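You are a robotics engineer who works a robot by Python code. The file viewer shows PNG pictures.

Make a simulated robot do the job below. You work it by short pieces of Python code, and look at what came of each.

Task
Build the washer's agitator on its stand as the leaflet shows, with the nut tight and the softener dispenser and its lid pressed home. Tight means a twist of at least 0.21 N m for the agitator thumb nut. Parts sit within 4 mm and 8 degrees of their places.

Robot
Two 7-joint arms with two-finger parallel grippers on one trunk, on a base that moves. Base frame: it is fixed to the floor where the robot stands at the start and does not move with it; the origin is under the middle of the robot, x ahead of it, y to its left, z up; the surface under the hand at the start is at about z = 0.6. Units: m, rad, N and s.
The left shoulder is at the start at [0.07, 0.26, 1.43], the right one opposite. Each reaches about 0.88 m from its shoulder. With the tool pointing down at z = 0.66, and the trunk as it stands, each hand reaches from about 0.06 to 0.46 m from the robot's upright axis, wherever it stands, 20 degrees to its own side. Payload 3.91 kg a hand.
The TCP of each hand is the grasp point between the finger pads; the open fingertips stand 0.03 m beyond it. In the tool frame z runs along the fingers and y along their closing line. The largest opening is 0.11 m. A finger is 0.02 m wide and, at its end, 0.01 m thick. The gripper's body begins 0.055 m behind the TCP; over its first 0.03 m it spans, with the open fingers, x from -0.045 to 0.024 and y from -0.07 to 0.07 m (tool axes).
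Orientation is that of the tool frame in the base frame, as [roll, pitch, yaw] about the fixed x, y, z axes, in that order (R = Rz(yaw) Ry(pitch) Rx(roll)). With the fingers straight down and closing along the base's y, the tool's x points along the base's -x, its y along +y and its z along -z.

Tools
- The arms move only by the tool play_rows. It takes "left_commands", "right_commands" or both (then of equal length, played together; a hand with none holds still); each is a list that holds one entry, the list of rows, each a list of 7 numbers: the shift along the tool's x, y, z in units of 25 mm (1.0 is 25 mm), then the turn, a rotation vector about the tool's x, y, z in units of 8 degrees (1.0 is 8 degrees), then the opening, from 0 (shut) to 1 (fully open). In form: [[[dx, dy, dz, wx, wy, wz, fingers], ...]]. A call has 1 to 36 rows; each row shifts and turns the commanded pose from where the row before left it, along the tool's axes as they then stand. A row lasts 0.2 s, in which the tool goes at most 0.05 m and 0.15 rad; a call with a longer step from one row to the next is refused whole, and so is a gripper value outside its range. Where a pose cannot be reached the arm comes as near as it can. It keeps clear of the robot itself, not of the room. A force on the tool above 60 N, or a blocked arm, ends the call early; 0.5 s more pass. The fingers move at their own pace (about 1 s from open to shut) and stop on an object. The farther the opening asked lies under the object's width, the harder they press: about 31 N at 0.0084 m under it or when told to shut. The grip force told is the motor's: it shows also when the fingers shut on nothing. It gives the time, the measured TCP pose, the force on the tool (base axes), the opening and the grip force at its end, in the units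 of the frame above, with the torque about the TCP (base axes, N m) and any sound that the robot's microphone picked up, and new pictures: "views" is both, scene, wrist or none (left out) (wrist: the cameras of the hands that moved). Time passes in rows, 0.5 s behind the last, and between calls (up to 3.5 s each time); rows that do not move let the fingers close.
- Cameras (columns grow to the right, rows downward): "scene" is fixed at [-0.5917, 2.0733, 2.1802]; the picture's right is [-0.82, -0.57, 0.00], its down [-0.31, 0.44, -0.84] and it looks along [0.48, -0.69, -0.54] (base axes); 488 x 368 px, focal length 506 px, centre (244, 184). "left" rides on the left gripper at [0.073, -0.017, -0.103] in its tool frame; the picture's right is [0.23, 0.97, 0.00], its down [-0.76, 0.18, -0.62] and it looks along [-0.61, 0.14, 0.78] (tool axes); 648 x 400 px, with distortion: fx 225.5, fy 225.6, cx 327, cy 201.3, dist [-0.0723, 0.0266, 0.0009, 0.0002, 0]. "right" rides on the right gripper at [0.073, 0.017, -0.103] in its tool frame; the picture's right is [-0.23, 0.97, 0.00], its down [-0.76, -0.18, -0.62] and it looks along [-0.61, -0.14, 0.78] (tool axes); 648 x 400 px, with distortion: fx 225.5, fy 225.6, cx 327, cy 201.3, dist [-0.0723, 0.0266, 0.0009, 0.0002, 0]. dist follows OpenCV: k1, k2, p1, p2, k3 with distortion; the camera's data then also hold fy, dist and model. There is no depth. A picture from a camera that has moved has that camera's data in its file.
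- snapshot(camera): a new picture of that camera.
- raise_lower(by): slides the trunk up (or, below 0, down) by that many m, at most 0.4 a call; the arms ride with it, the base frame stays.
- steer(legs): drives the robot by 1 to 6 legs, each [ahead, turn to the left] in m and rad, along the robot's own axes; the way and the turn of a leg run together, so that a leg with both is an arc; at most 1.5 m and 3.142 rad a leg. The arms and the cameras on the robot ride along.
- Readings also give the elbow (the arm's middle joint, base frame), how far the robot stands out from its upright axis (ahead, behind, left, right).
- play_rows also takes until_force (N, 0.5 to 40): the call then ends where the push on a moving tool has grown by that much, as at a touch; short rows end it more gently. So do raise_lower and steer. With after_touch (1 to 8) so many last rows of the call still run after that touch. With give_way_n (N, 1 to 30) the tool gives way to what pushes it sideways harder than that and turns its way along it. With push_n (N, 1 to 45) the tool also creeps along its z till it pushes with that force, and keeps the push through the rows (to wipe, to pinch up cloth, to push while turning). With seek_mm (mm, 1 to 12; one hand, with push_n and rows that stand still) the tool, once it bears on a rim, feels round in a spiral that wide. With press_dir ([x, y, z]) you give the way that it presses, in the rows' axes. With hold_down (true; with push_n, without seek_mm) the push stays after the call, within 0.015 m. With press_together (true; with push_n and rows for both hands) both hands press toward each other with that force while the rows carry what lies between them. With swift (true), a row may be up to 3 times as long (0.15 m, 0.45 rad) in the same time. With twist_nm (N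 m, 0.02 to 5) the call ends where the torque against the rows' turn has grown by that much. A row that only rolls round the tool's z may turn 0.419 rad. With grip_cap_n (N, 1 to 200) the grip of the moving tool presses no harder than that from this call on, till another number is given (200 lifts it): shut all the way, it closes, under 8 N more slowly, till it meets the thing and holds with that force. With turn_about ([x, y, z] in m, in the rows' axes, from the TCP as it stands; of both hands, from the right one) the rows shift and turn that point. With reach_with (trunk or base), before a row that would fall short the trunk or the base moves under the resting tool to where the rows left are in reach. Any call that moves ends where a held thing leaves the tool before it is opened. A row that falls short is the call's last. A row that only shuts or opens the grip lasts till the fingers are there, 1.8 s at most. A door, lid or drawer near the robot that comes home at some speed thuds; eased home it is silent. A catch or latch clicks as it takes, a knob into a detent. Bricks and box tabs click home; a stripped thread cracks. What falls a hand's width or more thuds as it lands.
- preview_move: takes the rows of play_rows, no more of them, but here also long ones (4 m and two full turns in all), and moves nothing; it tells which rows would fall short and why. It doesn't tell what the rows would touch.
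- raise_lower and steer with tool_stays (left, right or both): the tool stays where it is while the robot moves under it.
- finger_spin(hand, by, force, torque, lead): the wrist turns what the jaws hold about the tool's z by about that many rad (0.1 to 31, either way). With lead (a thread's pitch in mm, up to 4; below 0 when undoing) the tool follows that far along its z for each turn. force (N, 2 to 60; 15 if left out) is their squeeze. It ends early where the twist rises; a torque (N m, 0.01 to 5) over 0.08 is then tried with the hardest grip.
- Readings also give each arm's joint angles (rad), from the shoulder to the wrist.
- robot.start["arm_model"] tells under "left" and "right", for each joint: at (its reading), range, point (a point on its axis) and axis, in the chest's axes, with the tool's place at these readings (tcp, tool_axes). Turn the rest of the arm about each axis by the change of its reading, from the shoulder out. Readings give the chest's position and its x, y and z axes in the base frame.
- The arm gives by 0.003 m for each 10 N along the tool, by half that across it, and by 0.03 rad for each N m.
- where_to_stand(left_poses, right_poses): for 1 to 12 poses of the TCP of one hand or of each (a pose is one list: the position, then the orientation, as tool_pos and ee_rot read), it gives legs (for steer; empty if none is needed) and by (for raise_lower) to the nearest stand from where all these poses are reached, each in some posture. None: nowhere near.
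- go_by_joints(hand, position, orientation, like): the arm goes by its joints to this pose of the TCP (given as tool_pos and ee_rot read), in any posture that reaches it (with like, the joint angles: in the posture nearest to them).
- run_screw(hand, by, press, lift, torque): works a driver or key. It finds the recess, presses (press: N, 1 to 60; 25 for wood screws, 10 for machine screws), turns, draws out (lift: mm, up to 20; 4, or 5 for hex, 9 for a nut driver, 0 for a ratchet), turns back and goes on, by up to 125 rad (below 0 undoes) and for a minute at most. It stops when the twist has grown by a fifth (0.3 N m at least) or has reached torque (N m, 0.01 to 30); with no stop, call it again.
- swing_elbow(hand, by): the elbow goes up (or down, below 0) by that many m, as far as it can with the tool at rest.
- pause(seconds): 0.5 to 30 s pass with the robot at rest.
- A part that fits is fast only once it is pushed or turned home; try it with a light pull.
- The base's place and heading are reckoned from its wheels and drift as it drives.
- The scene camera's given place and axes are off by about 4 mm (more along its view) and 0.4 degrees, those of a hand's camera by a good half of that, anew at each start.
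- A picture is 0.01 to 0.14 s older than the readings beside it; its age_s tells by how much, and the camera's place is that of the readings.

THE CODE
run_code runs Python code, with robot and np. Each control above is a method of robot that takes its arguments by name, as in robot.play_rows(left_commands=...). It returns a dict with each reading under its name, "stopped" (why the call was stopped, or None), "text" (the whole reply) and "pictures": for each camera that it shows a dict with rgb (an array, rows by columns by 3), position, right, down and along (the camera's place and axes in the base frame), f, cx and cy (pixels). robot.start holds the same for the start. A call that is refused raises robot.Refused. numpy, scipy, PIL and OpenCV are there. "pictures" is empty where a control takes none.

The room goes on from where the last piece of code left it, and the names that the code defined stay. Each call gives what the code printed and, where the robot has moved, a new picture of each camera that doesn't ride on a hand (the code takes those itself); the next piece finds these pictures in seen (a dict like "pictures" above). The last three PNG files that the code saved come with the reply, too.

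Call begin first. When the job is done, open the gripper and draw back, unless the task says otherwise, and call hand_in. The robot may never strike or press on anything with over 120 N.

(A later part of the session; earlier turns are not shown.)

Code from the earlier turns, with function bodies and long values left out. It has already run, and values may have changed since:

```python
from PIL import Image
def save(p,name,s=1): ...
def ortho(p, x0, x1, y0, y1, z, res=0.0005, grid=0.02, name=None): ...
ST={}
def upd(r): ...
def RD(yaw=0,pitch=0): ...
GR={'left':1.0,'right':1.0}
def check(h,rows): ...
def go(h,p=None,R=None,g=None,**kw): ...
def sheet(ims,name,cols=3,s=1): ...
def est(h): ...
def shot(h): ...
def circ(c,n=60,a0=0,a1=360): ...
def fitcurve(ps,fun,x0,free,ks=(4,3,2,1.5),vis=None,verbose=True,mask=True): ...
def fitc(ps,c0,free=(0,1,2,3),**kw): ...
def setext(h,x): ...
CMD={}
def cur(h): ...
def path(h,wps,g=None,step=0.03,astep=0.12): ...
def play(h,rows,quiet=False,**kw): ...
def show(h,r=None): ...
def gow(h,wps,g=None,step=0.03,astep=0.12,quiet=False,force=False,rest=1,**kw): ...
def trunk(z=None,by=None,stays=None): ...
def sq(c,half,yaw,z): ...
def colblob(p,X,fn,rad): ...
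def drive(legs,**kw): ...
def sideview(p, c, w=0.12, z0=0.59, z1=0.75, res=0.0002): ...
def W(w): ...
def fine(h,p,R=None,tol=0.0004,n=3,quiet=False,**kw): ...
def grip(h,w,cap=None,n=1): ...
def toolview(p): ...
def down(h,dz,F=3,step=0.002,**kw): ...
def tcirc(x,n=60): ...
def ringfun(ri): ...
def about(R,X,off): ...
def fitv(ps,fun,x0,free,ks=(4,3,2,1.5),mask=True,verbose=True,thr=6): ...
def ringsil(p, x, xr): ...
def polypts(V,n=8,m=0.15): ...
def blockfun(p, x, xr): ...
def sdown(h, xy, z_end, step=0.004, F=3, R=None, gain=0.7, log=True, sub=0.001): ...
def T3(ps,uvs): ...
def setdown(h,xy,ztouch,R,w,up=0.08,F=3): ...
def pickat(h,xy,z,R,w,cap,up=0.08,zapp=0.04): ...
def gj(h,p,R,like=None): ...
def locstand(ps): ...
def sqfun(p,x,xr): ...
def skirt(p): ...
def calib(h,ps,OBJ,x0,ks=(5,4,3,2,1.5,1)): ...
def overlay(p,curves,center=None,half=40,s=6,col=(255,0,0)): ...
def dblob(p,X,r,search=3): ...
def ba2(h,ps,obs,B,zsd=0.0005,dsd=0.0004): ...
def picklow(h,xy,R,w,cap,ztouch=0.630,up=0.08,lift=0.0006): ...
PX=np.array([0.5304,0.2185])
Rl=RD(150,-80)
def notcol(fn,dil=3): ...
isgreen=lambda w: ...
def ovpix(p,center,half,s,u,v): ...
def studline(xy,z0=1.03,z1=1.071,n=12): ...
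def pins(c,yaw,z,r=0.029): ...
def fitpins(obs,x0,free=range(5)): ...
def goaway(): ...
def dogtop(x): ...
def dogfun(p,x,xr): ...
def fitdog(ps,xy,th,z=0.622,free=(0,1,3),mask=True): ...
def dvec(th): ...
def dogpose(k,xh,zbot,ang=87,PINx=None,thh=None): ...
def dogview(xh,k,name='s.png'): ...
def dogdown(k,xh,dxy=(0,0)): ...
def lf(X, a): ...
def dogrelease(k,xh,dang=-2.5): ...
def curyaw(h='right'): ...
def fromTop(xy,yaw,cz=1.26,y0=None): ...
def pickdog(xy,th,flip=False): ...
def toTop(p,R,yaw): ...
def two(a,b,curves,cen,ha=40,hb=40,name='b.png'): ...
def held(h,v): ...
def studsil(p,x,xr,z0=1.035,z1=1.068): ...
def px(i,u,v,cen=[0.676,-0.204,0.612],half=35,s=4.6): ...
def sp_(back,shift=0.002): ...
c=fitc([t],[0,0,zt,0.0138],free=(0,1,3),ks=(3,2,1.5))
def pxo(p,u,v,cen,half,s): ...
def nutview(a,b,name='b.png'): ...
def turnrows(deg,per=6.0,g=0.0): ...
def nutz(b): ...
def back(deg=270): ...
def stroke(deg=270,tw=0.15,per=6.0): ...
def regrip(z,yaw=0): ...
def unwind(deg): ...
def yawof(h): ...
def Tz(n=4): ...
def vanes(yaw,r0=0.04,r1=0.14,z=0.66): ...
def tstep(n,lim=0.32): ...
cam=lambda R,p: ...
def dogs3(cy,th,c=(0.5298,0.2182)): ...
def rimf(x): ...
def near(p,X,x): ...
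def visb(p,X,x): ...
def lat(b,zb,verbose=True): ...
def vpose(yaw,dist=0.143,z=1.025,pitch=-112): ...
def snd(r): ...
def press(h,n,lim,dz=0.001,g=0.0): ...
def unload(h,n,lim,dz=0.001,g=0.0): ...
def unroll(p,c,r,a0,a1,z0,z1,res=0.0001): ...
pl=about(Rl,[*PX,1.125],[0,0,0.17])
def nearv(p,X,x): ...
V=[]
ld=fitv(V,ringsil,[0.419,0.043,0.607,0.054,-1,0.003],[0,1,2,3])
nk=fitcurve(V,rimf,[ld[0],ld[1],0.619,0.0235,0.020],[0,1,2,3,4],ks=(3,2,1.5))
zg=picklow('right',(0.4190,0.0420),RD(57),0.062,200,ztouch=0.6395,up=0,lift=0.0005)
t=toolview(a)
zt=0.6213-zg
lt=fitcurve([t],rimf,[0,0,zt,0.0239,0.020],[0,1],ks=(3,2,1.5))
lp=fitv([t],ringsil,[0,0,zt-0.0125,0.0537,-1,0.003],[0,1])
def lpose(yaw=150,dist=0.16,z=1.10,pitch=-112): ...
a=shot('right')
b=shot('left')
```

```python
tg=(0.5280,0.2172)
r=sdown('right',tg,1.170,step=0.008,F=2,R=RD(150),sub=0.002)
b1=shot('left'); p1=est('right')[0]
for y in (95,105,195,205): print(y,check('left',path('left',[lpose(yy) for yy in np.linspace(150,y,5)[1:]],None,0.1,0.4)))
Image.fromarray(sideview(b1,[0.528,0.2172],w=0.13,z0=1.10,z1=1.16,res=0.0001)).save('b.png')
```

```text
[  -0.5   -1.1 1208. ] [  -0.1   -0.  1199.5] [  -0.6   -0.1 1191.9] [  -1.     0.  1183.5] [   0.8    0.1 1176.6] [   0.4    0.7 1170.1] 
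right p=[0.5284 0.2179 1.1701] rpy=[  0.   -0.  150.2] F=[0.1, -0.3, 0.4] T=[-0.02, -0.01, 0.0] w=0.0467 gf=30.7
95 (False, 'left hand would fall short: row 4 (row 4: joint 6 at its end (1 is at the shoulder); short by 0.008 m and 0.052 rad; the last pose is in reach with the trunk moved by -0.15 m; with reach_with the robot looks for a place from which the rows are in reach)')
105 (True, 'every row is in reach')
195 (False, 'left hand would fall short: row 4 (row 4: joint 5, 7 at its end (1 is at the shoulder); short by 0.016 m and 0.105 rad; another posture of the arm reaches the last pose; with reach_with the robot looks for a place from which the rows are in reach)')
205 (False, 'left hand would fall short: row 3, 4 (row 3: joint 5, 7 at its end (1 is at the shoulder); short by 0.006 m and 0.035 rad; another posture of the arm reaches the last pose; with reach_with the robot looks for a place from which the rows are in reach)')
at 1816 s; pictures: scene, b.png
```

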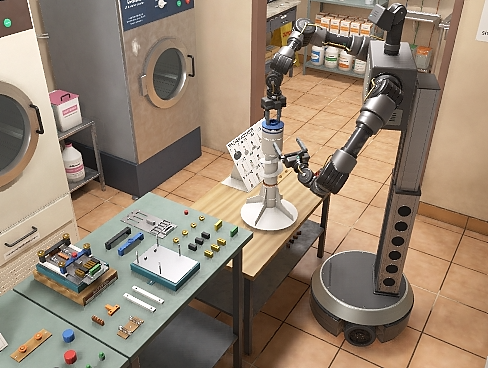

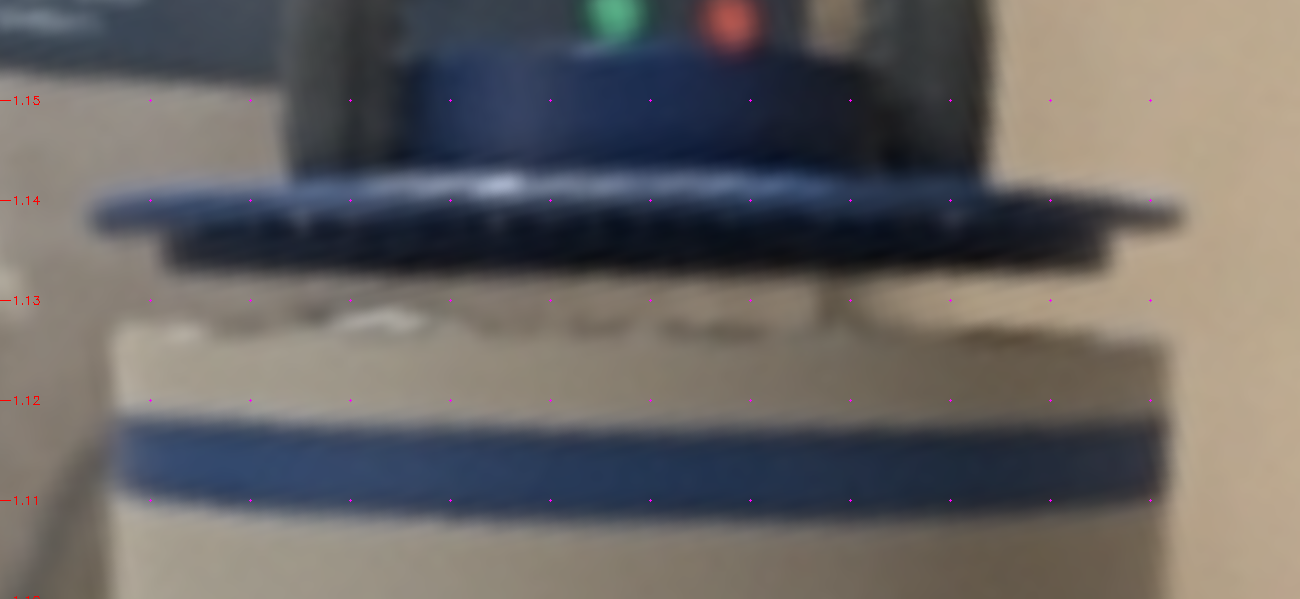

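```python
gow('left',[lpose(y) for y in (135,120,105)],quiet=True,rest=3)
b2=shot('left'); p2_=est('right')[0]; print(p1,p2_)
for q in (b1,b2):
    d=q['position'][:2]-np.array([0.528,0.2172]); d/=np.linalg.norm(d); print('U',[-d[1],d[0]])
Image.fromarray(sideview(b2,[0.528,0.2172],w=0.13,z0=1.10,z1=1.16,res=0.0001)).save('b.png')
```

```text
[0.5284 0.2179 1.1701] [0.5287 0.2178 1.1701]
U [np.float64(-0.5668284365490619), np.float64(-0.8238358595735841)]
U [np.float64(-0.9822722142642741), np.float64(-0.18746012131746814)]
at 1819 s; pictures: scene, b.png
```

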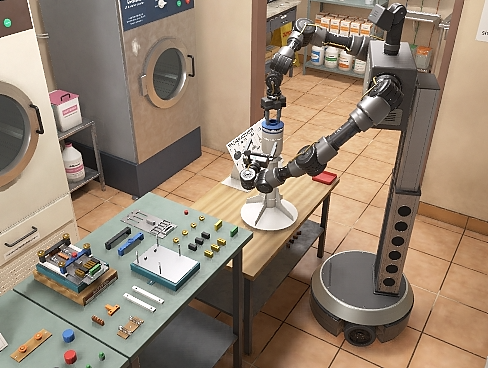

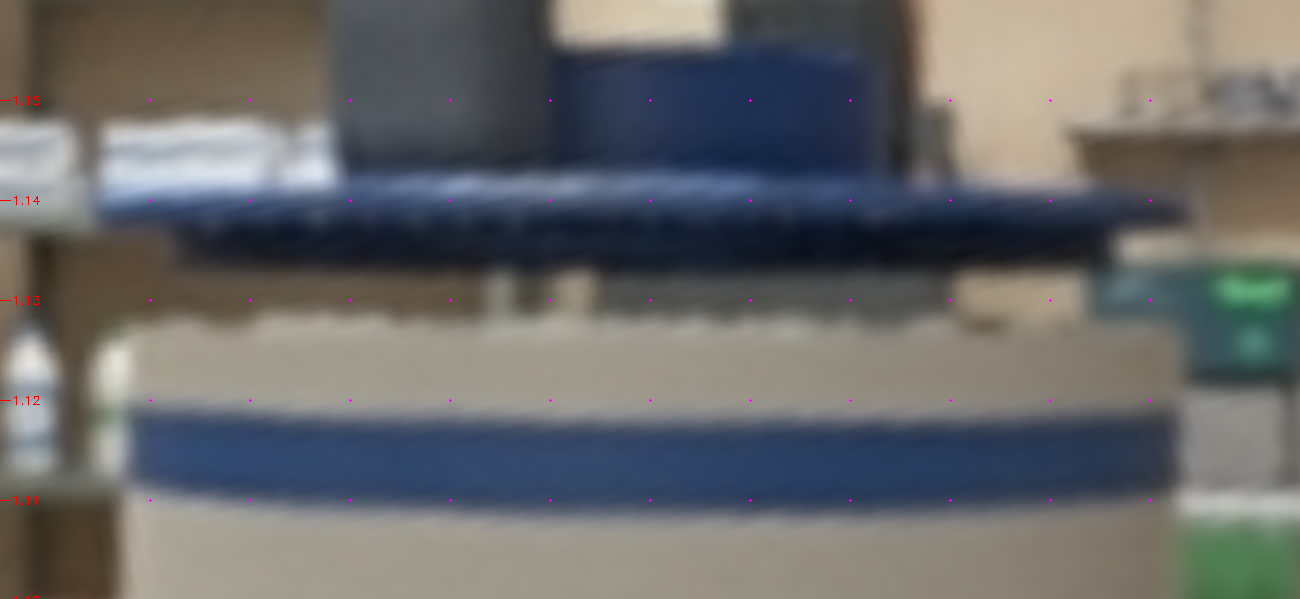

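```python
tg=(0.5276,0.2181)
fine('right',[*tg,1.168],RD(150),tol=0.0003)
r=sdown('right',tg,1.156,step=0.0012,F=2.5,R=RD(150),sub=0.0006); print(snd(r))
b2=shot('left')
Image.fromarray(sideview(b2,[0.528,0.2172],w=0.13,z0=1.10,z1=1.16,res=0.0001)).save('b.png')
```

```text
right p=[0.5274 0.2175 1.1681] rpy=[ -0.   -0.  150.1] F=[0.5, -0.6, -1.0] T=[0.02, -0.02, 0.0] w=0.0467 gf=30.3
[   0.2   -0.  1166.4] [  -0.7   -0.8 1165.3] [  -0.     0.6 1164.2] [   1.1    0.  1163. ] [  -1.7    0.  1161.7] [   0.8    0.3 1160.8] right p=[0.5272 0.2186 1.1609] rpy=[ -0.2   0.  149.9] F=[-0.1, -0.2, 1.4] T=[0.0, 0.02, -0.03] w=0.0467 gf=30.7 STOP:stopped in row 3 (right hand): the force on the tool changed by as much as was asked; the commanded pose now lies on the row's line, as far along as the tool got | stopped in row 3 (right hand): the force on the tool changed by as much as was asked; the commanded pose now lies on the row's line, as far along as the tool got
[  -0.4    0.5 1160.9] 
right p=[0.5272 0.2186 1.1609] rpy=[ -0.2   0.  149.9] F=[-0.1, -0.2, 1.4] T=[0.0, 0.02, -0.03] w=0.0467 gf=30.7
[]
at 1829 s; pictures: scene, b.png
```

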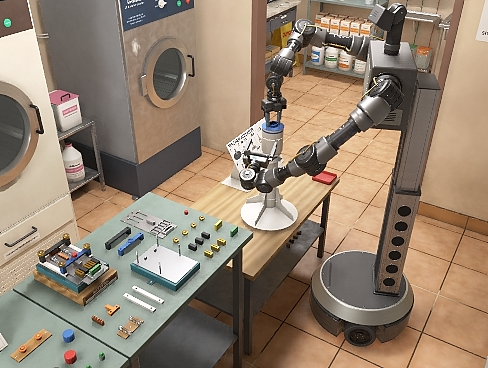

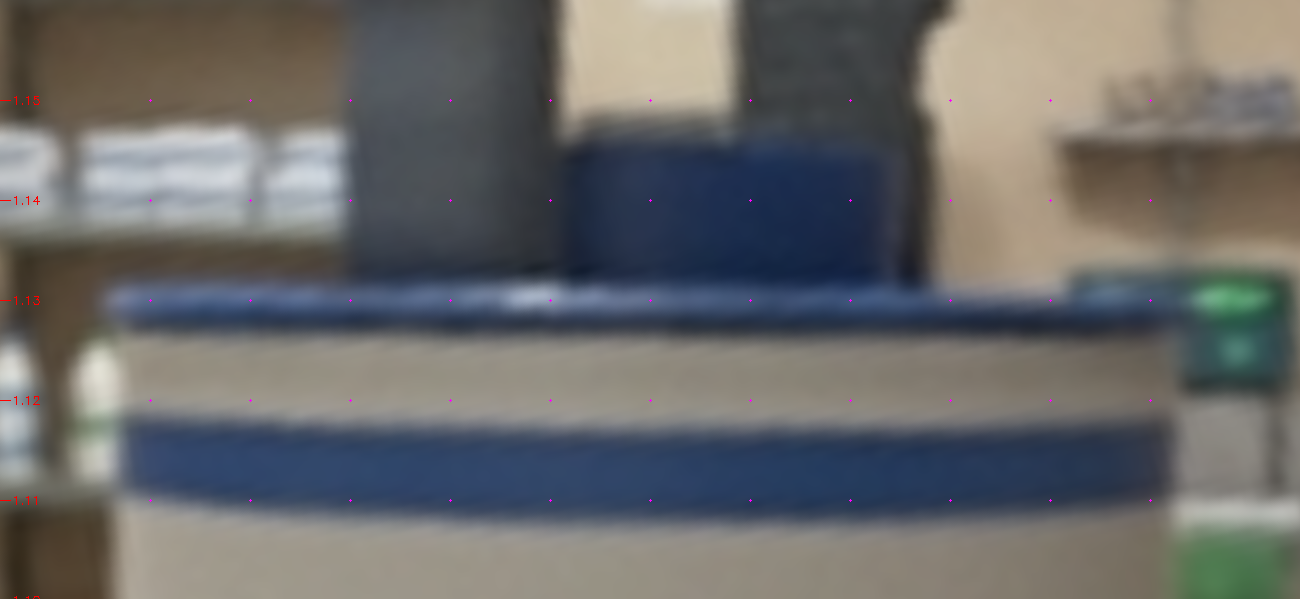

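```python
def pressxy(h,n,dz,stop,xy,g=0.0):
    for i in range(n):
        pe,Rc=est(h); v=Rc.T@np.r_[0.4*np.clip(np.array(xy)-pe[:2],-0.0015,0.0015),-dz]/0.025
        r=upd(robot.play_rows(**{h+'_commands':[[[*v,0,0,0,g],[0,0,0,0,0,0,g],[0,0,0,0,0,0,g]]]}))
        print(np.round(est(h)[0],4),ST[h+'_ft_force'],ST[h+'_torque'],ST[h+'_grip_width'],snd(r),r['stopped'] or '')
        if r['stopped'] or stop(ST[h+'_ft_force'][2],est(h)[0][2]): break
    CMD.pop(h,None)
xy=(0.5285,0.2182)
pressxy('right',14,0.0013,lambda F,z:F>27,xy)
b3=shot('left')
pressxy('right',8,-0.002,lambda F,z:F<5,xy)
pressxy('right',10,-0.0008,lambda F,z:F<-3.5 or z>1.1635,xy)
b4=shot('left')
sheet([sideview(q,[0.528,0.2172],w=0.13,z0=1.10,z1=1.15,res=0.0001) for q in (b3,b4)],'b.png',cols=1)
```

```text
[0.5284 0.2183 1.1605] [-1.2, -0.2, 3.1] [0.01, 0.09, -0.02] 0.0467 [] 
[0.5282 0.2189 1.1605] [-0.5, 0.3, 5.2] [-0.03, 0.07, -0.03] 0.0467 [] 
[0.528  0.2186 1.1609] [0.4, 0.2, 10.1] [-0.05, 0.1, 0.0] 0.0467 [] 
[0.5281 0.2178 1.1609] [0.0, -0.2, 12.6] [-0.07, 0.06, -0.02] 0.0467 [] 
[0.528  0.2184 1.1606] [-0.1, -1.3, 15.2] [-0.08, 0.09, -0.01] 0.0467 ['heard: snap'] 
[0.5289 0.2189 1.1607] [-1.6, -0.4, 18.3] [-0.1, 0.07, 0.0] 0.0467 [] 
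[0.5295 0.2184 1.1609] [0.2, -1.0, 20.2] [-0.12, 0.09, 0.01] 0.0467 [] 
[0.5289 0.218  1.1611] [0.2, -0.4, 23.2] [-0.14, 0.08, 0.01] 0.0467 [] 
[0.5291 0.2181 1.1604] [0.1, -1.3, 27.3] [-0.19, 0.1, 0.01] 0.0467 [] 
[0.5285 0.2181 1.1612] [-0.1, -1.8, 22.6] [-0.14, 0.08, 0.03] 0.0467 [] 
[0.5287 0.2177 1.1612] [-0.4, -1.1, 17.2] [-0.08, 0.05, -0.04] 0.0467 [] 
[0.5272 0.2177 1.1608] [-0.6, 1.0, 14.3] [-0.07, 0.06, 0.01] 0.0467 [] 
[0.5287 0.2176 1.1608] [-0.6, 0.5, 8.1] [-0.07, 0.04, -0.02] 0.0467 [] 
[0.5281 0.2177 1.1609] [1.0, -0.1, 3.7] [-0.02, 0.02, 0.01] 0.0467 [] 
[0.5278 0.2179 1.1608] [0.1, 0.5, 2.3] [-0.05, -0.01, 0.0] 0.0467 [] 
[0.5278 0.2179 1.1613] [0.3, -0.5, -0.2] [0.03, -0.01, 0.03] 0.0467 [] 
[0.5285 0.2184 1.1611] [-0.7, -0.4, -2.5] [-0.06, 0.07, 0.0] 0.0467 [] 
[0.5285 0.2184 1.1612] [-0.3, -1.1, -1.4] [-0.05, 0.04, -0.01] 0.0467 [] 
[0.5293 0.2178 1.1617] [-0.3, 0.2, -4.3] [-0.01, 0.0, -0.03] 0.0467 []
at 1842 s; pictures: scene, b.png
```

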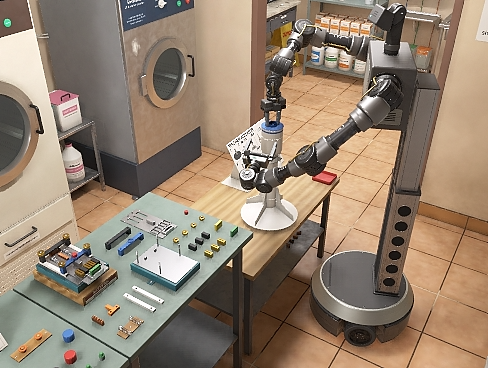

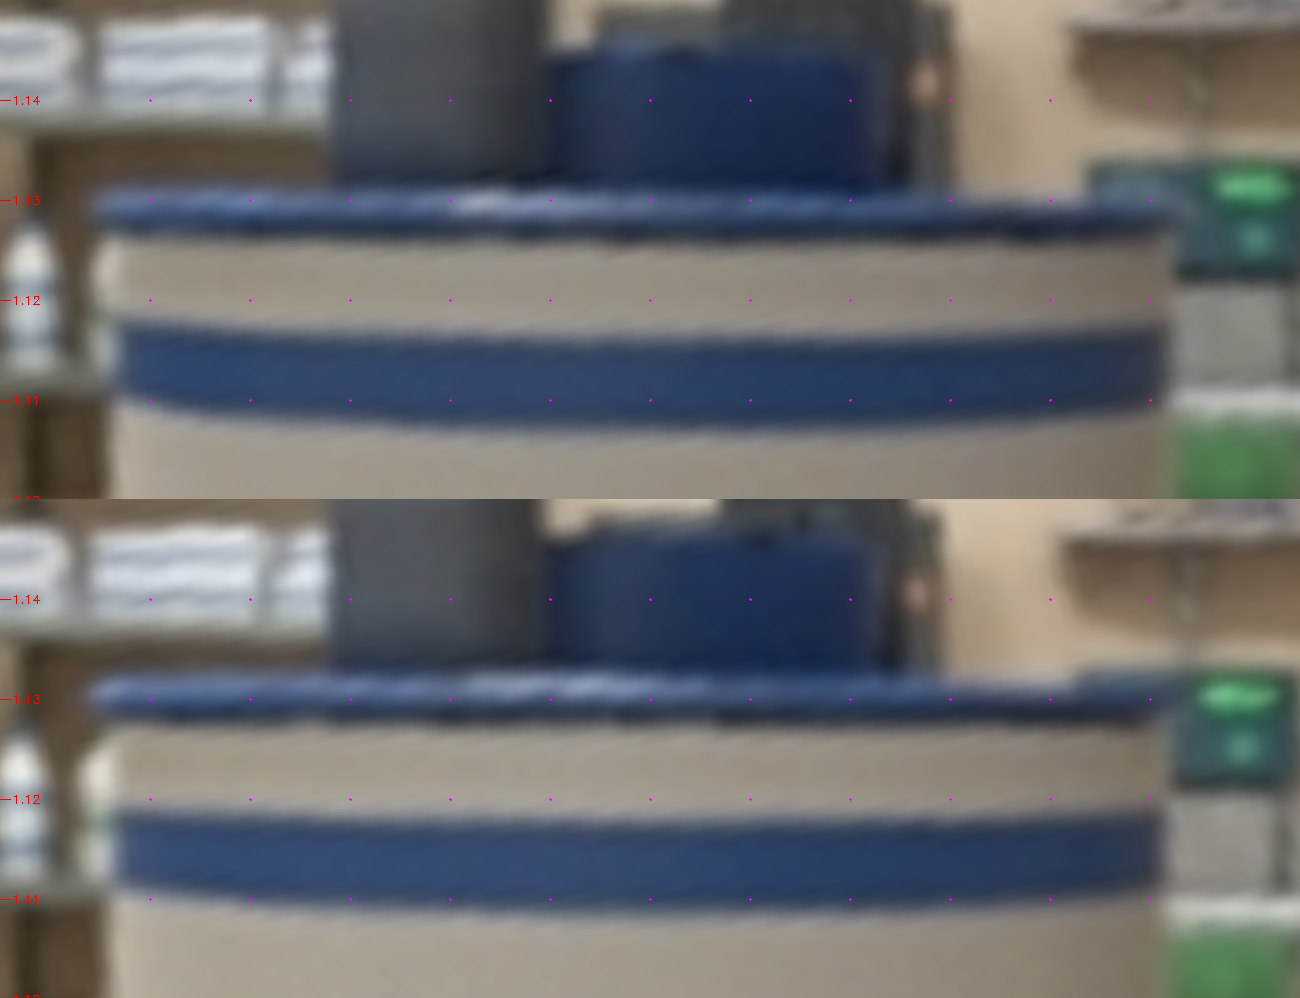

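```python
pressxy('right',3,0.0008,lambda F,z:F>-0.5,xy)
gow('left',[lpose(120,z=1.06),lpose(135,z=1.015)],quiet=True,rest=3)
c0=shot('left'); show('right')
pressxy('right',9,-0.0008,lambda F,z:F<-6.5 or z>1.1655,xy)
c1=shot('left')
pressxy('right',9,0.001,lambda F,z:F>-0.5,xy)
sheet([sideview(q,[0.5288,0.218],w=0.13,z0=0.96,z1=1.02,res=0.0001) for q in (c0,c1)],'b.png',cols=1)
```

```text
[0.5283 0.2179 1.1612] [-0.1, -0.2, -3.9] [0.02, -0.01, 0.0] 0.0467 [] 
[0.5287 0.2183 1.1611] [0.4, -0.2, -0.3] [0.0, 0.02, -0.05] 0.0467 [] 
right p=[0.5284 0.2184 1.1605] rpy=[ -0.2   0.1 149.9] F=[1.1, 0.1, 0.1] T=[-0.01, -0.08, 0.01] w=0.0467 gf=31.4
[0.5287 0.2183 1.1612] [0.6, 1.2, -1.7] [0.06, 0.01, -0.06] 0.0467 [] 
[0.529  0.218  1.1618] [1.2, 0.4, -5.1] [0.0, 0.02, 0.01] 0.0467 [] 
[0.529  0.2181 1.1618] [0.0, 0.4, -4.9] [-0.02, 0.03, 0.02] 0.0467 [] 
[0.5286 0.2175 1.1621] [-0.9, 0.0, -6.6] [0.04, -0.03, 0.01] 0.0467 [] 
[0.5288 0.2191 1.1621] [-0.1, -0.1, -4.3] [-0.05, -0.01, 0.01] 0.0467 [] 
[0.5283 0.2187 1.1614] [-0.2, 1.1, -4.2] [0.03, 0.03, -0.03] 0.0467 [] 
[0.528  0.2185 1.1612] [0.0, -0.6, -1.5] [0.02, -0.05, -0.03] 0.0467 [] 
[0.5295 0.2173 1.1615] [0.5, 0.1, 1.2] [0.09, -0.04, -0.06] 0.0467 []
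at 1851 s; pictures: scene, b.png
```

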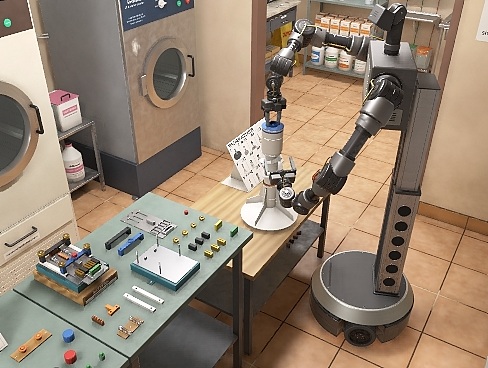

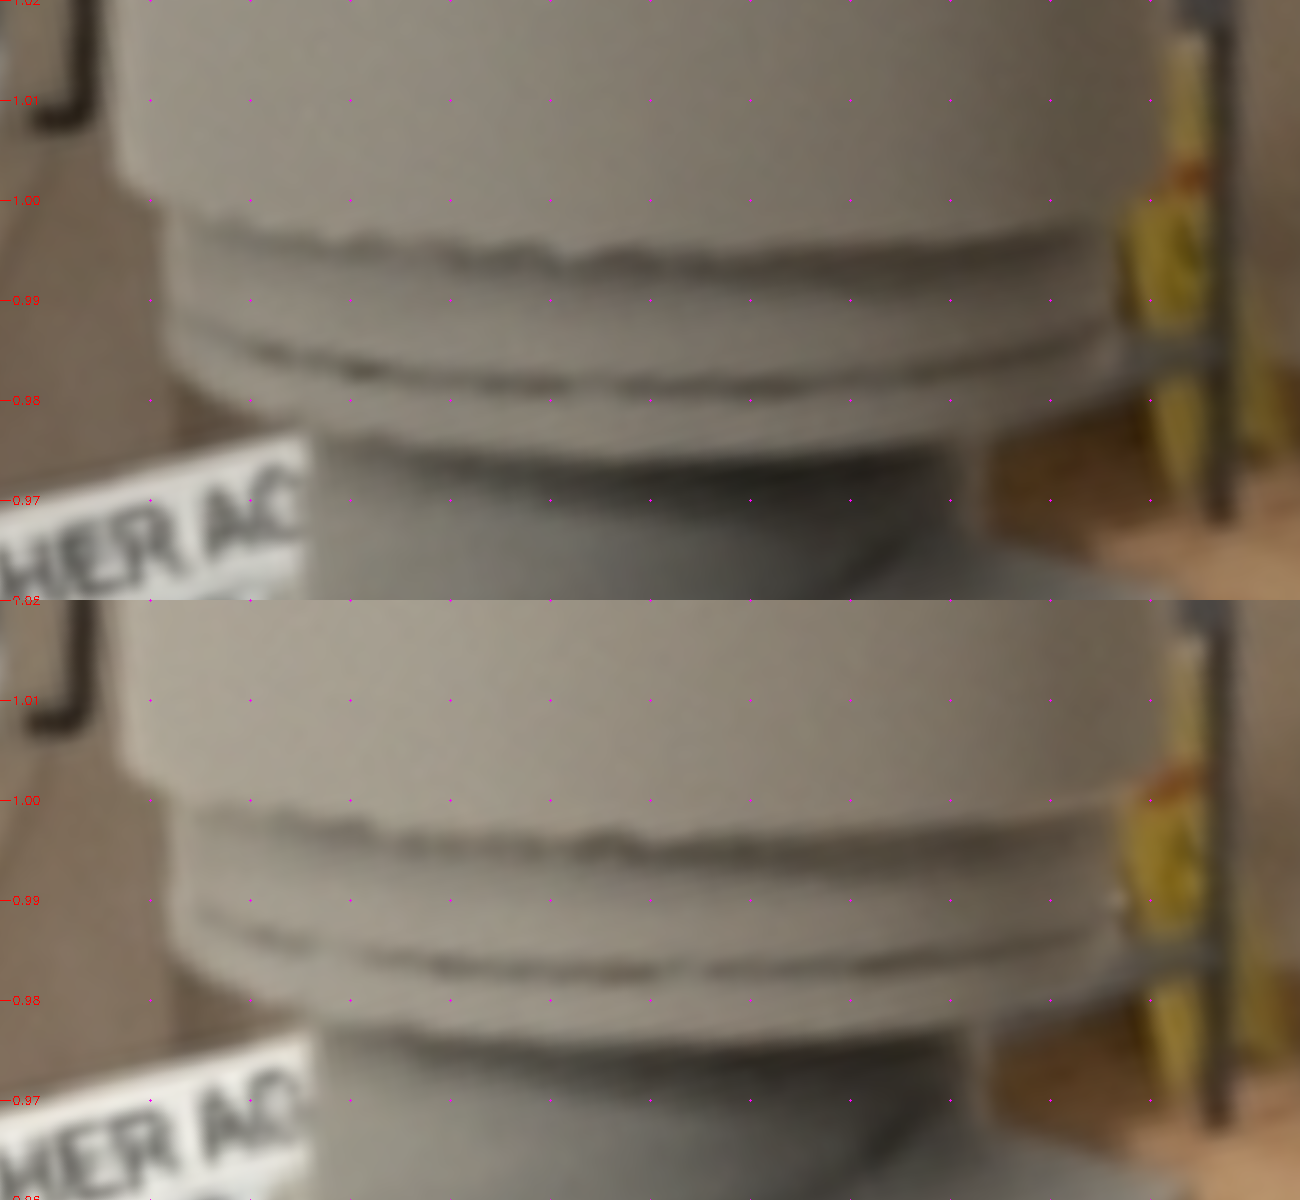

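```python
xy=(0.5305,0.2183)
pressxy('right',3,0.0,lambda F,z:False,xy)
pressxy('right',14,0.002,lambda F,z:F>36,xy)
c2=shot('left')
pressxy('right',14,-0.002,lambda F,z:F<4.5,xy)
pressxy('right',4,-0.0006,lambda F,z:F<1.2,xy)
c3=shot('left')
sheet([sideview(q,[0.5288,0.218],w=0.13,z0=0.96,z1=1.02,res=0.0001) for q in (c2,c3)],'b.png',cols=1)
```

```text
[0.5294 0.2185 1.1604] [-0.8, 0.3, -0.2] [0.03, 0.02, -0.02] 0.0467 [] 
[0.5301 0.2189 1.1611] [0.7, -0.1, 0.2] [0.14, 0.12, 0.02] 0.0467 [] 
[0.5301 0.2189 1.1611] [0.3, 0.6, 0.7] [0.17, 0.05, 0.02] 0.0467 [] 
[0.5306 0.2184 1.1601] [-0.1, 1.2, 4.8] [0.16, 0.07, 0.0] 0.0467 [] 
[0.5312 0.2185 1.1604] [-0.3, 0.0, 9.5] [0.15, 0.09, 0.03] 0.0467 [] 
[0.531  0.2184 1.1601] [-0.7, 1.3, 14.9] [0.1, 0.1, 0.0] 0.0467 [] 
[0.5309 0.2184 1.1602] [-1.0, -0.9, 16.6] [0.08, 0.07, -0.02] 0.0467 [] 
[0.5309 0.2189 1.1599] [-1.6, -0.8, 23.1] [-0.03, 0.14, -0.01] 0.0467 [] 
[0.5301 0.2186 1.1595] [-0.2, 0.4, 26.2] [-0.11, 0.13, 0.01] 0.0466 [] 
[0.5303 0.2188 1.1593] [-0.5, -0.9, 31.0] [-0.17, 0.18, 0.01] 0.0466 [] 
[0.5293 0.2184 1.1592] [0.1, 0.2, 35.0] [-0.15, 0.13, -0.03] 0.0467 [] 
[0.5299 0.2183 1.1595] [0.7, 0.3, 39.8] [-0.16, 0.13, 0.0] 0.0467 [] 
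[0.5305 0.2185 1.16  ] [-0.7, -0.7, 33.9] [-0.18, 0.24, -0.02] 0.0467 [] 
[0.5298 0.2183 1.1599] [0.3, -0.3, 29.8] [-0.16, 0.17, 0.04] 0.0467 [] 
[0.5295 0.2185 1.1607] [-0.8, -0.2, 26.4] [-0.14, 0.14, -0.03] 0.0467 [] 
[0.5297 0.2182 1.1609] [0.6, 0.4, 20.6] [-0.07, 0.17, -0.02] 0.0467 [] 
[0.5292 0.2174 1.161 ] [-1.0, -0.2, 16.5] [0.02, 0.16, -0.01] 0.0467 [] 
[0.531  0.2178 1.1609] [-0.3, 0.3, 12.6] [-0.02, 0.2, 0.02] 0.0465 [] 
[0.53   0.2175 1.1607] [0.0, 0.5, 8.6] [0.05, 0.16, 0.01] 0.0465 [] 
[0.5299 0.2183 1.1608] [-0.7, -0.2, 3.7] [0.03, 0.14, 0.05] 0.0465 [] 
[0.5299 0.2184 1.1607] [-0.2, -0.4, 4.6] [-0.04, 0.13, -0.01] 0.0465 [] 
[0.5298 0.2175 1.1606] [0.7, -0.4, 3.1] [0.06, 0.09, 0.0] 0.0465 [] 
[0.531  0.2178 1.1607] [-0.1, 0.2, 2.3] [0.08, 0.15, 0.02] 0.0465 [] 
[0.531  0.2185 1.1609] [-0.8, -0.2, -0.5] [0.0, 0.14, -0.05] 0.0465 []
at 1869 s; pictures: scene, b.png
```

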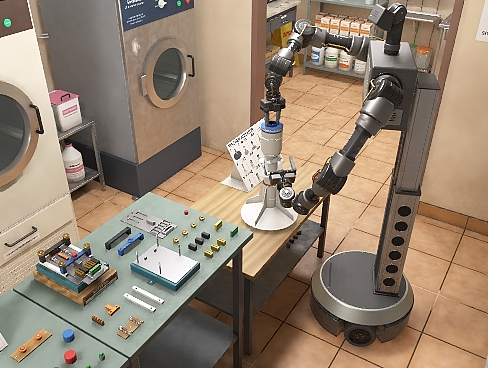

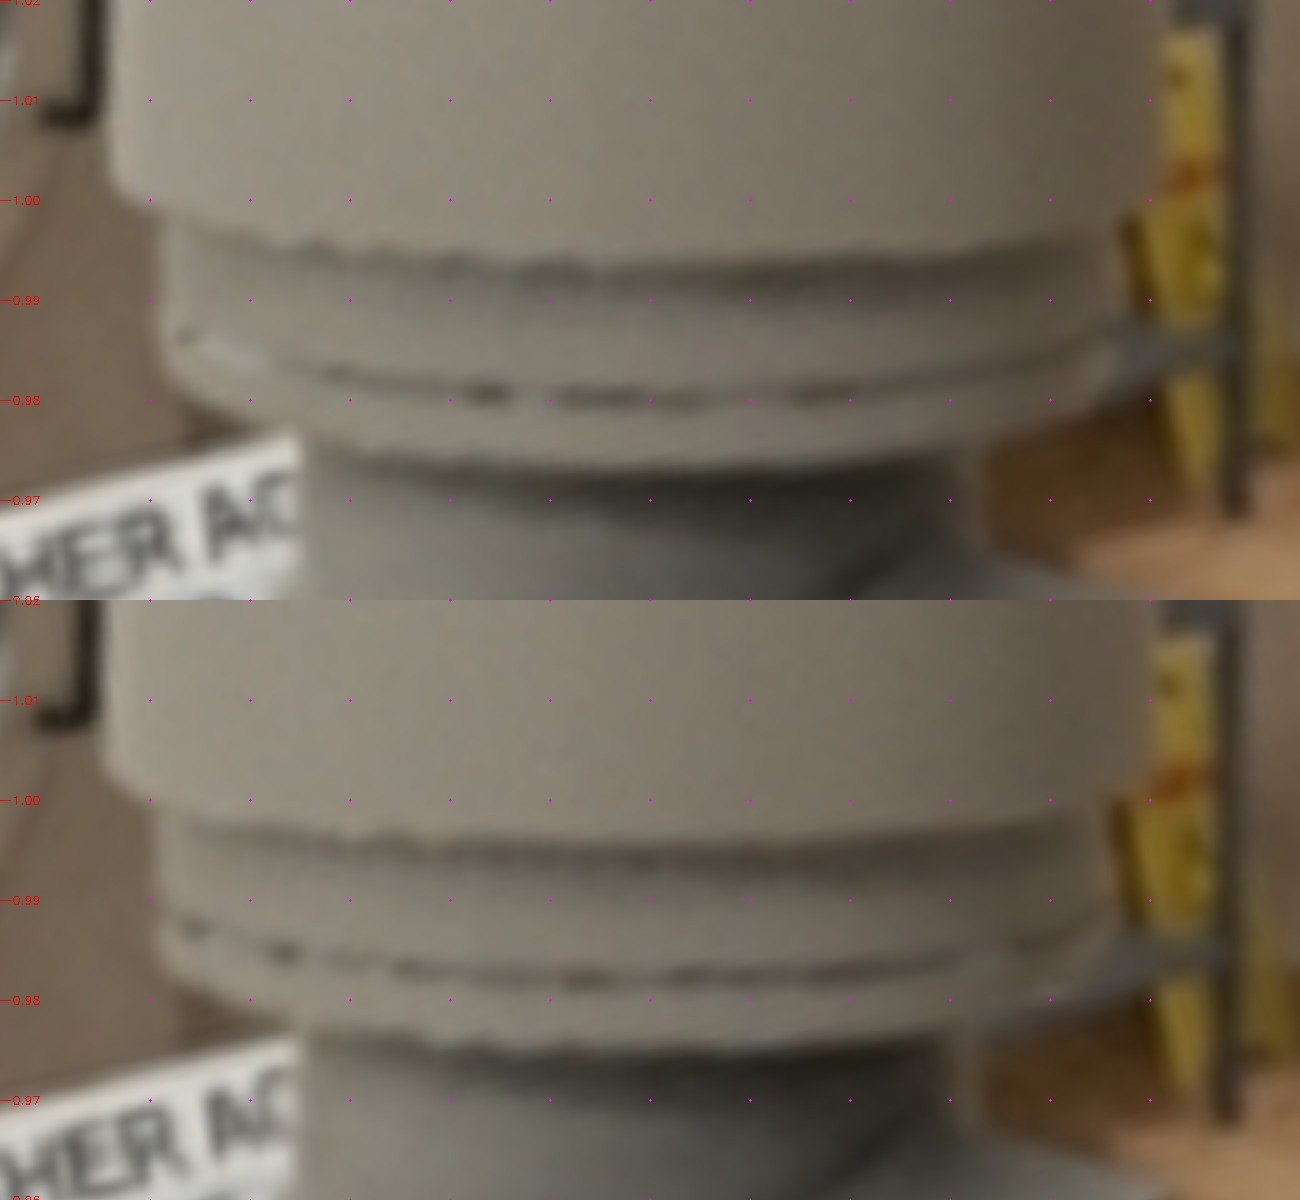

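```python
upd(robot.play_rows(right_commands=[[[0,0,0,0,0,0,W(0.066)]]*2])); GR['right']=W(0.066); CMD.pop('right',None); show('right')
go('right',[0.5305,0.2183,1.225],RD(150),step=0.008,quiet=True); grip('right',0.11)
go('right',[0.5305,0.2183,1.225],RD(180),quiet=True,rest=3)
a=shot('right')
gow('left',[lpose(140,dist=0.2,z=1.06),lpose(150,dist=0.22,z=1.12,pitch=-85)],quiet=True,rest=3); b=shot('left')
nk=fitcurve([a,b],rimf,[0.53,0.218,1.1445,0.0239,0.020],[0,1,2],ks=(3,2,1.5))
sheet([overlay(a,[rimf(nk)[0]],center=[*PX,1.05],half=120,s=2.67),overlay(b,[rimf(nk)[0]],center=[*PX,1.05],half=120,s=2.67)],'b.png',cols=2)
Image.fromarray(ortho(a,0.46,0.69,0.06,0.38,0.655,res=0.0004,grid=0.04)).save('c.png')
```

```text
right p=[0.5312 0.2185 1.1611] rpy=[ -0.3   0.3 149.9] F=[0.6, -0.7, 0.3] T=[0.0, 0.03, 0.01] w=0.0657 gf=0.1
right p=[0.5309 0.2187 1.2254] rpy=[  0.1  -0.1 149.9] F=[0.1, -0.2, -0.1] T=[0.0, 0.03, 0.0] w=0.1094 gf=0.1
fit [0.528  0.2185 1.143  0.0239 0.02  ] n 232 med 0.27 inl 0.68
at 1877 s; pictures: scene, b.png, c.png
```

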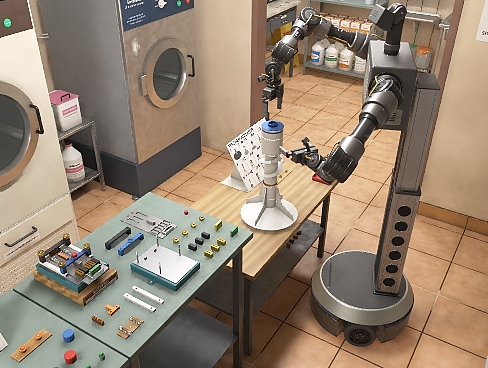

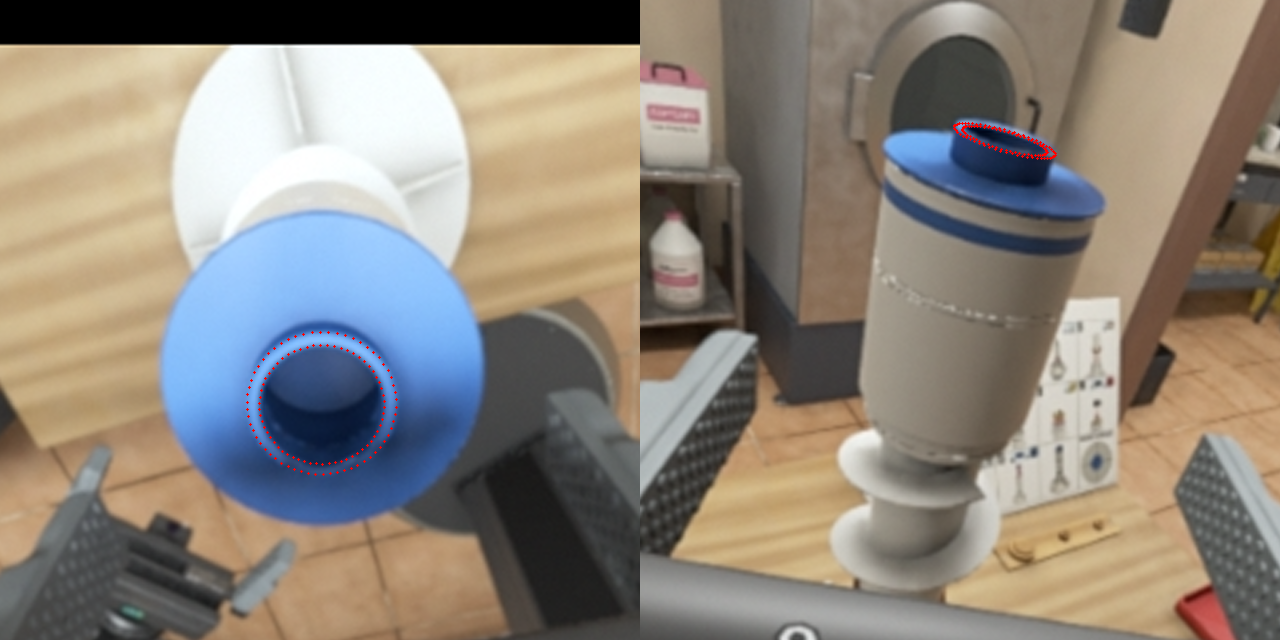

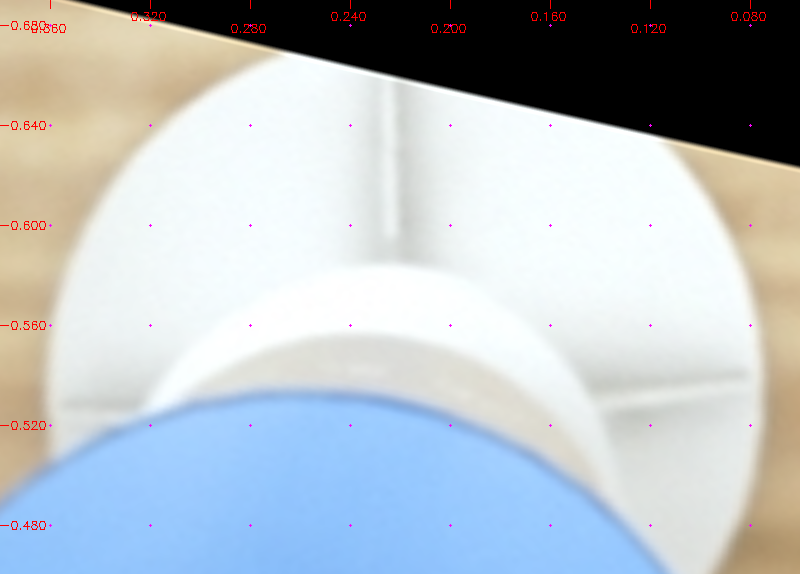

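```python
def topmeas(yaws=(90,180,270,350),z=1.21):
    V=[]
    for y in yaws:
        y0=curyaw()
        gow('right',[([*PX,z],RD((y+y0)/2)),([*PX,z],RD(y))],quiet=True,rest=3); V.append(shot('right'))
    nk=fitcurve(V,rimf,[0.529,0.218,1.1435,0.0239,0.020],[0,1,2],ks=(3,2,1.5))
    lp=fitc(V,[nk[0],nk[1],1.130,0.0537],ks=(3,2,1.5))
    sk=fitc(V,[0.53,0.2185,0.627,0.149],free=(0,1,3),ks=(3,2,1.5),vis=lambda p,X,x:((X[:,:2]-x[:2])@(p['position'][:2]-x[:2]))/np.linalg.norm(p['position'][:2]-x[:2])>-0.01)
    return V,nk,lp,sk
print(curyaw())
V,nk,lp,sk=topmeas()
sheet([overlay(v,[rimf(nk)[0],circ(lp),circ(sk)],center=[*PX,1.05],half=120,s=2.67) for v in V],'b.png',cols=2)
```

```text
179.99666110845874
fit [0.5287 0.2185 1.1441 0.0239 0.02  ] n 421 med 0.31 inl 0.68
fit [0.5289 0.2184 1.1297 0.0545] n 240 med 0.19 inl 0.78
fit [0.5295 0.2186 0.627  0.1503] n 73 med 0.23 inl 0.84
at 1890 s; pictures: scene, b.png
```

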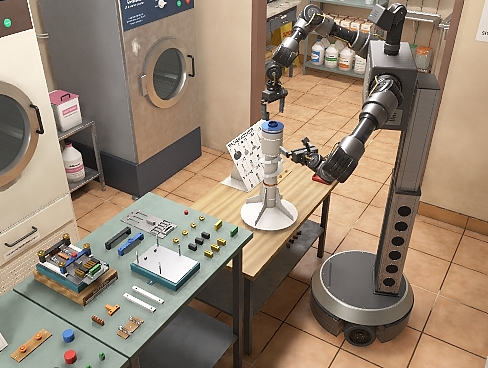

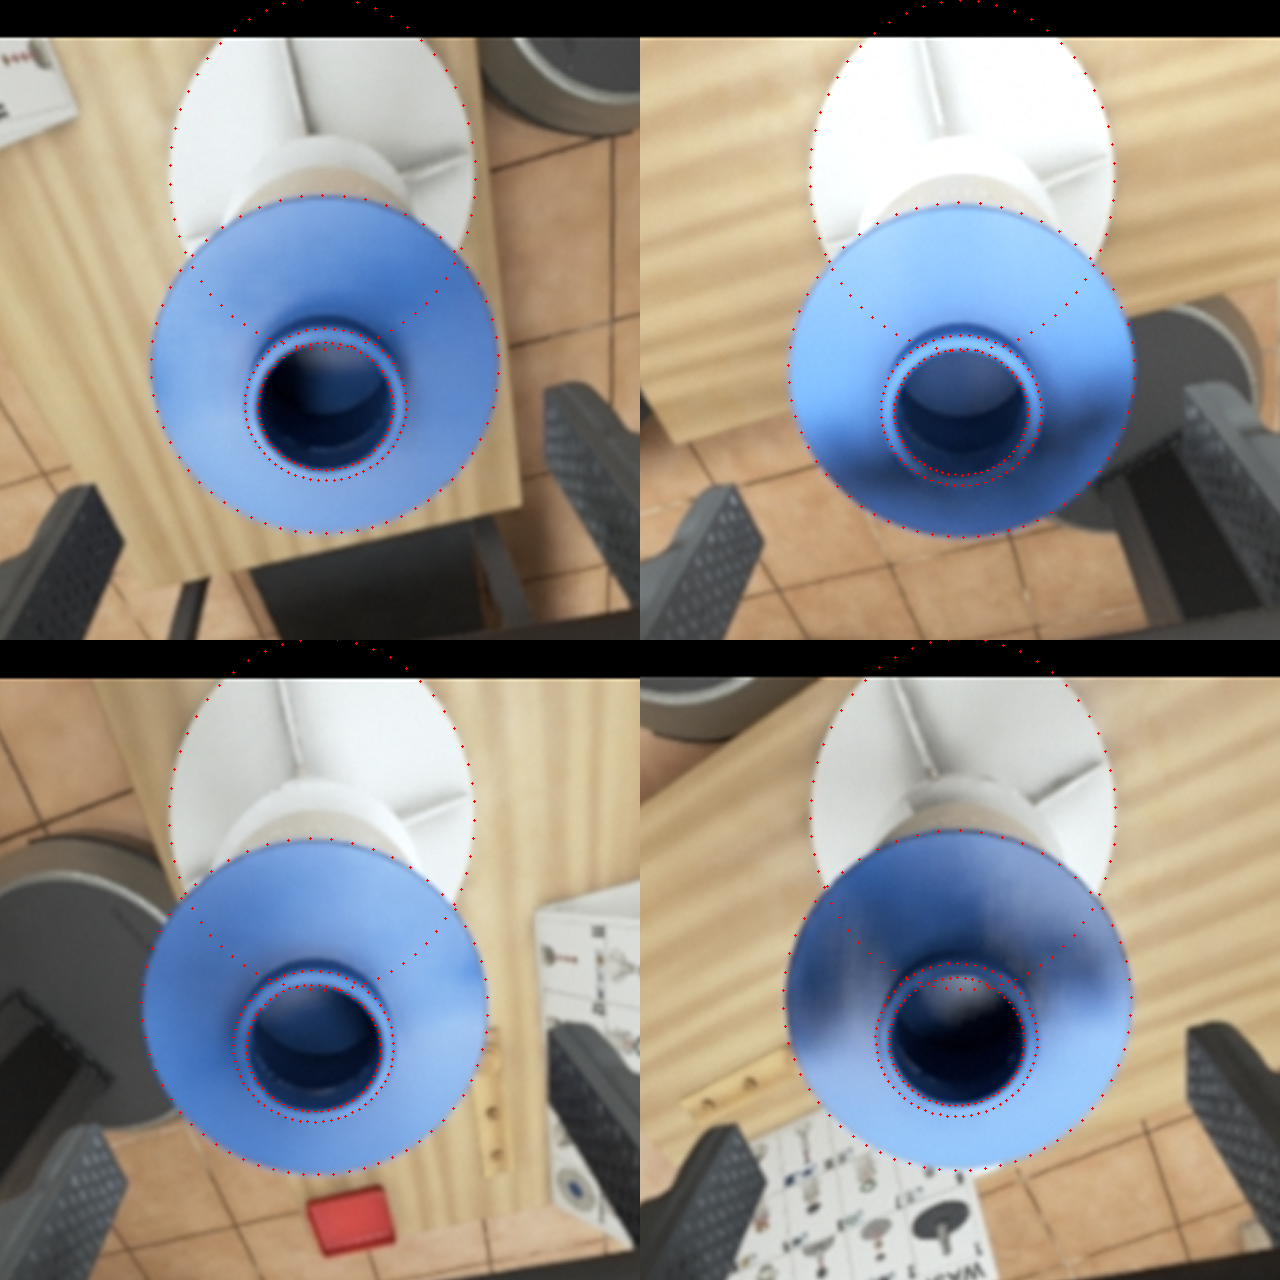

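```python
gow('right',[([*PX,1.24],RD(290)),([0.50,-0.05,1.22],RD(230)),([0.42,-0.20,1.10],RD(180))],g=1.0,quiet=True)
b=shot('left')
pe,Re=est('left')
gow('left',[([0.27,0.37,1.08],RD(150,-75)),([0.22,0.40,0.98],RD(150,-80))],quiet=True,rest=3)
c=shot('left'); a=shot('right'); save(c,'a.png',2); save(a,'c.png',2)
fl=np.array([[PX[0]+r*np.cos(np.radians(183)),PX[1]+r*np.sin(np.radians(183)),0.97] for r in np.linspace(0.035,0.061,8)])
Image.fromarray(overlay(b,[fl],center=[*PX,0.97],half=60,s=6)).save('b.png')
```

```text
Traceback (most recent call last):
  File "code209", line 1, in <module>
    gow('right',[([*PX,1.24],RD(290)),([0.50,-0.05,1.22],RD(230)),([0.42,-0.20,1.10],RD(180))],g=1.0,quiet=True)
    ~~~^^^^^^^^^^^^^^^^^^^^^^^^^^^^^^^^^^^^^^^^^^^^^^^^^^^^^^^^^^^^^^^^^^^^^^^^^^^^^^^^^^^^^^^^^^^^^^^^^^^^^^^^^
  File "code25", line 40, in gow
    if not ok: raise RuntimeError(t)
               ^^^^^^^^^^^^^^^^^^^^^
RuntimeError: right hand would fall short: row 23, 24, 25, 26, 27 (row 23: joint 3, 4 at its end (1 is at the shoulder); short by 0.027 m and 0.105 rad; the last pose is in reach with the trunk moved by -0.35 m; with reach_with the robot looks for a place from which the rows are in reach)
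at 1890 s; pictures: scene
```

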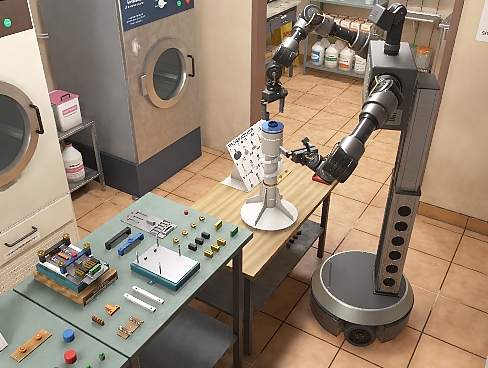

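```python
gow('right',[([*PX,1.23],RD(290)),([0.56,-0.02,1.20],RD(230)),([0.56,-0.10,1.10],RD(180))],g=1.0,quiet=True)
b=shot('left')
gow('left',[([0.29,0.37,1.08],RD(150,-75)),([0.26,0.40,1.0],RD(150,-75))],quiet=True,rest=3)
c=shot('left'); a=shot('right'); save(c,'a.png',2); save(a,'c.png',2)
fl=np.array([[PX[0]+r*np.cos(np.radians(183)),PX[1]+r*np.sin(np.radians(183)),0.97] for r in np.linspace(0.035,0.061,8)])
Image.fromarray(overlay(b,[fl],center=[*PX,0.97],half=60,s=6)).save('b.png'); show('left'); show('right')
```

```text
left p=[0.2603 0.4002 0.9986] rpy=[  0.6  75.1 150.4] F=[0.5, -0.4, 0.6] T=[-0.01, 0.0, 0.0] w=0.1100 gf=0.1
right p=[ 0.5607 -0.0996  1.0988] rpy=[ -0.2  -0.2 179.7] F=[0.6, 0.1, 0.5] T=[0.02, -0.01, 0.0] w=0.1094 gf=0.1
at 1899 s; pictures: scene, a.png, c.png, b.png
```

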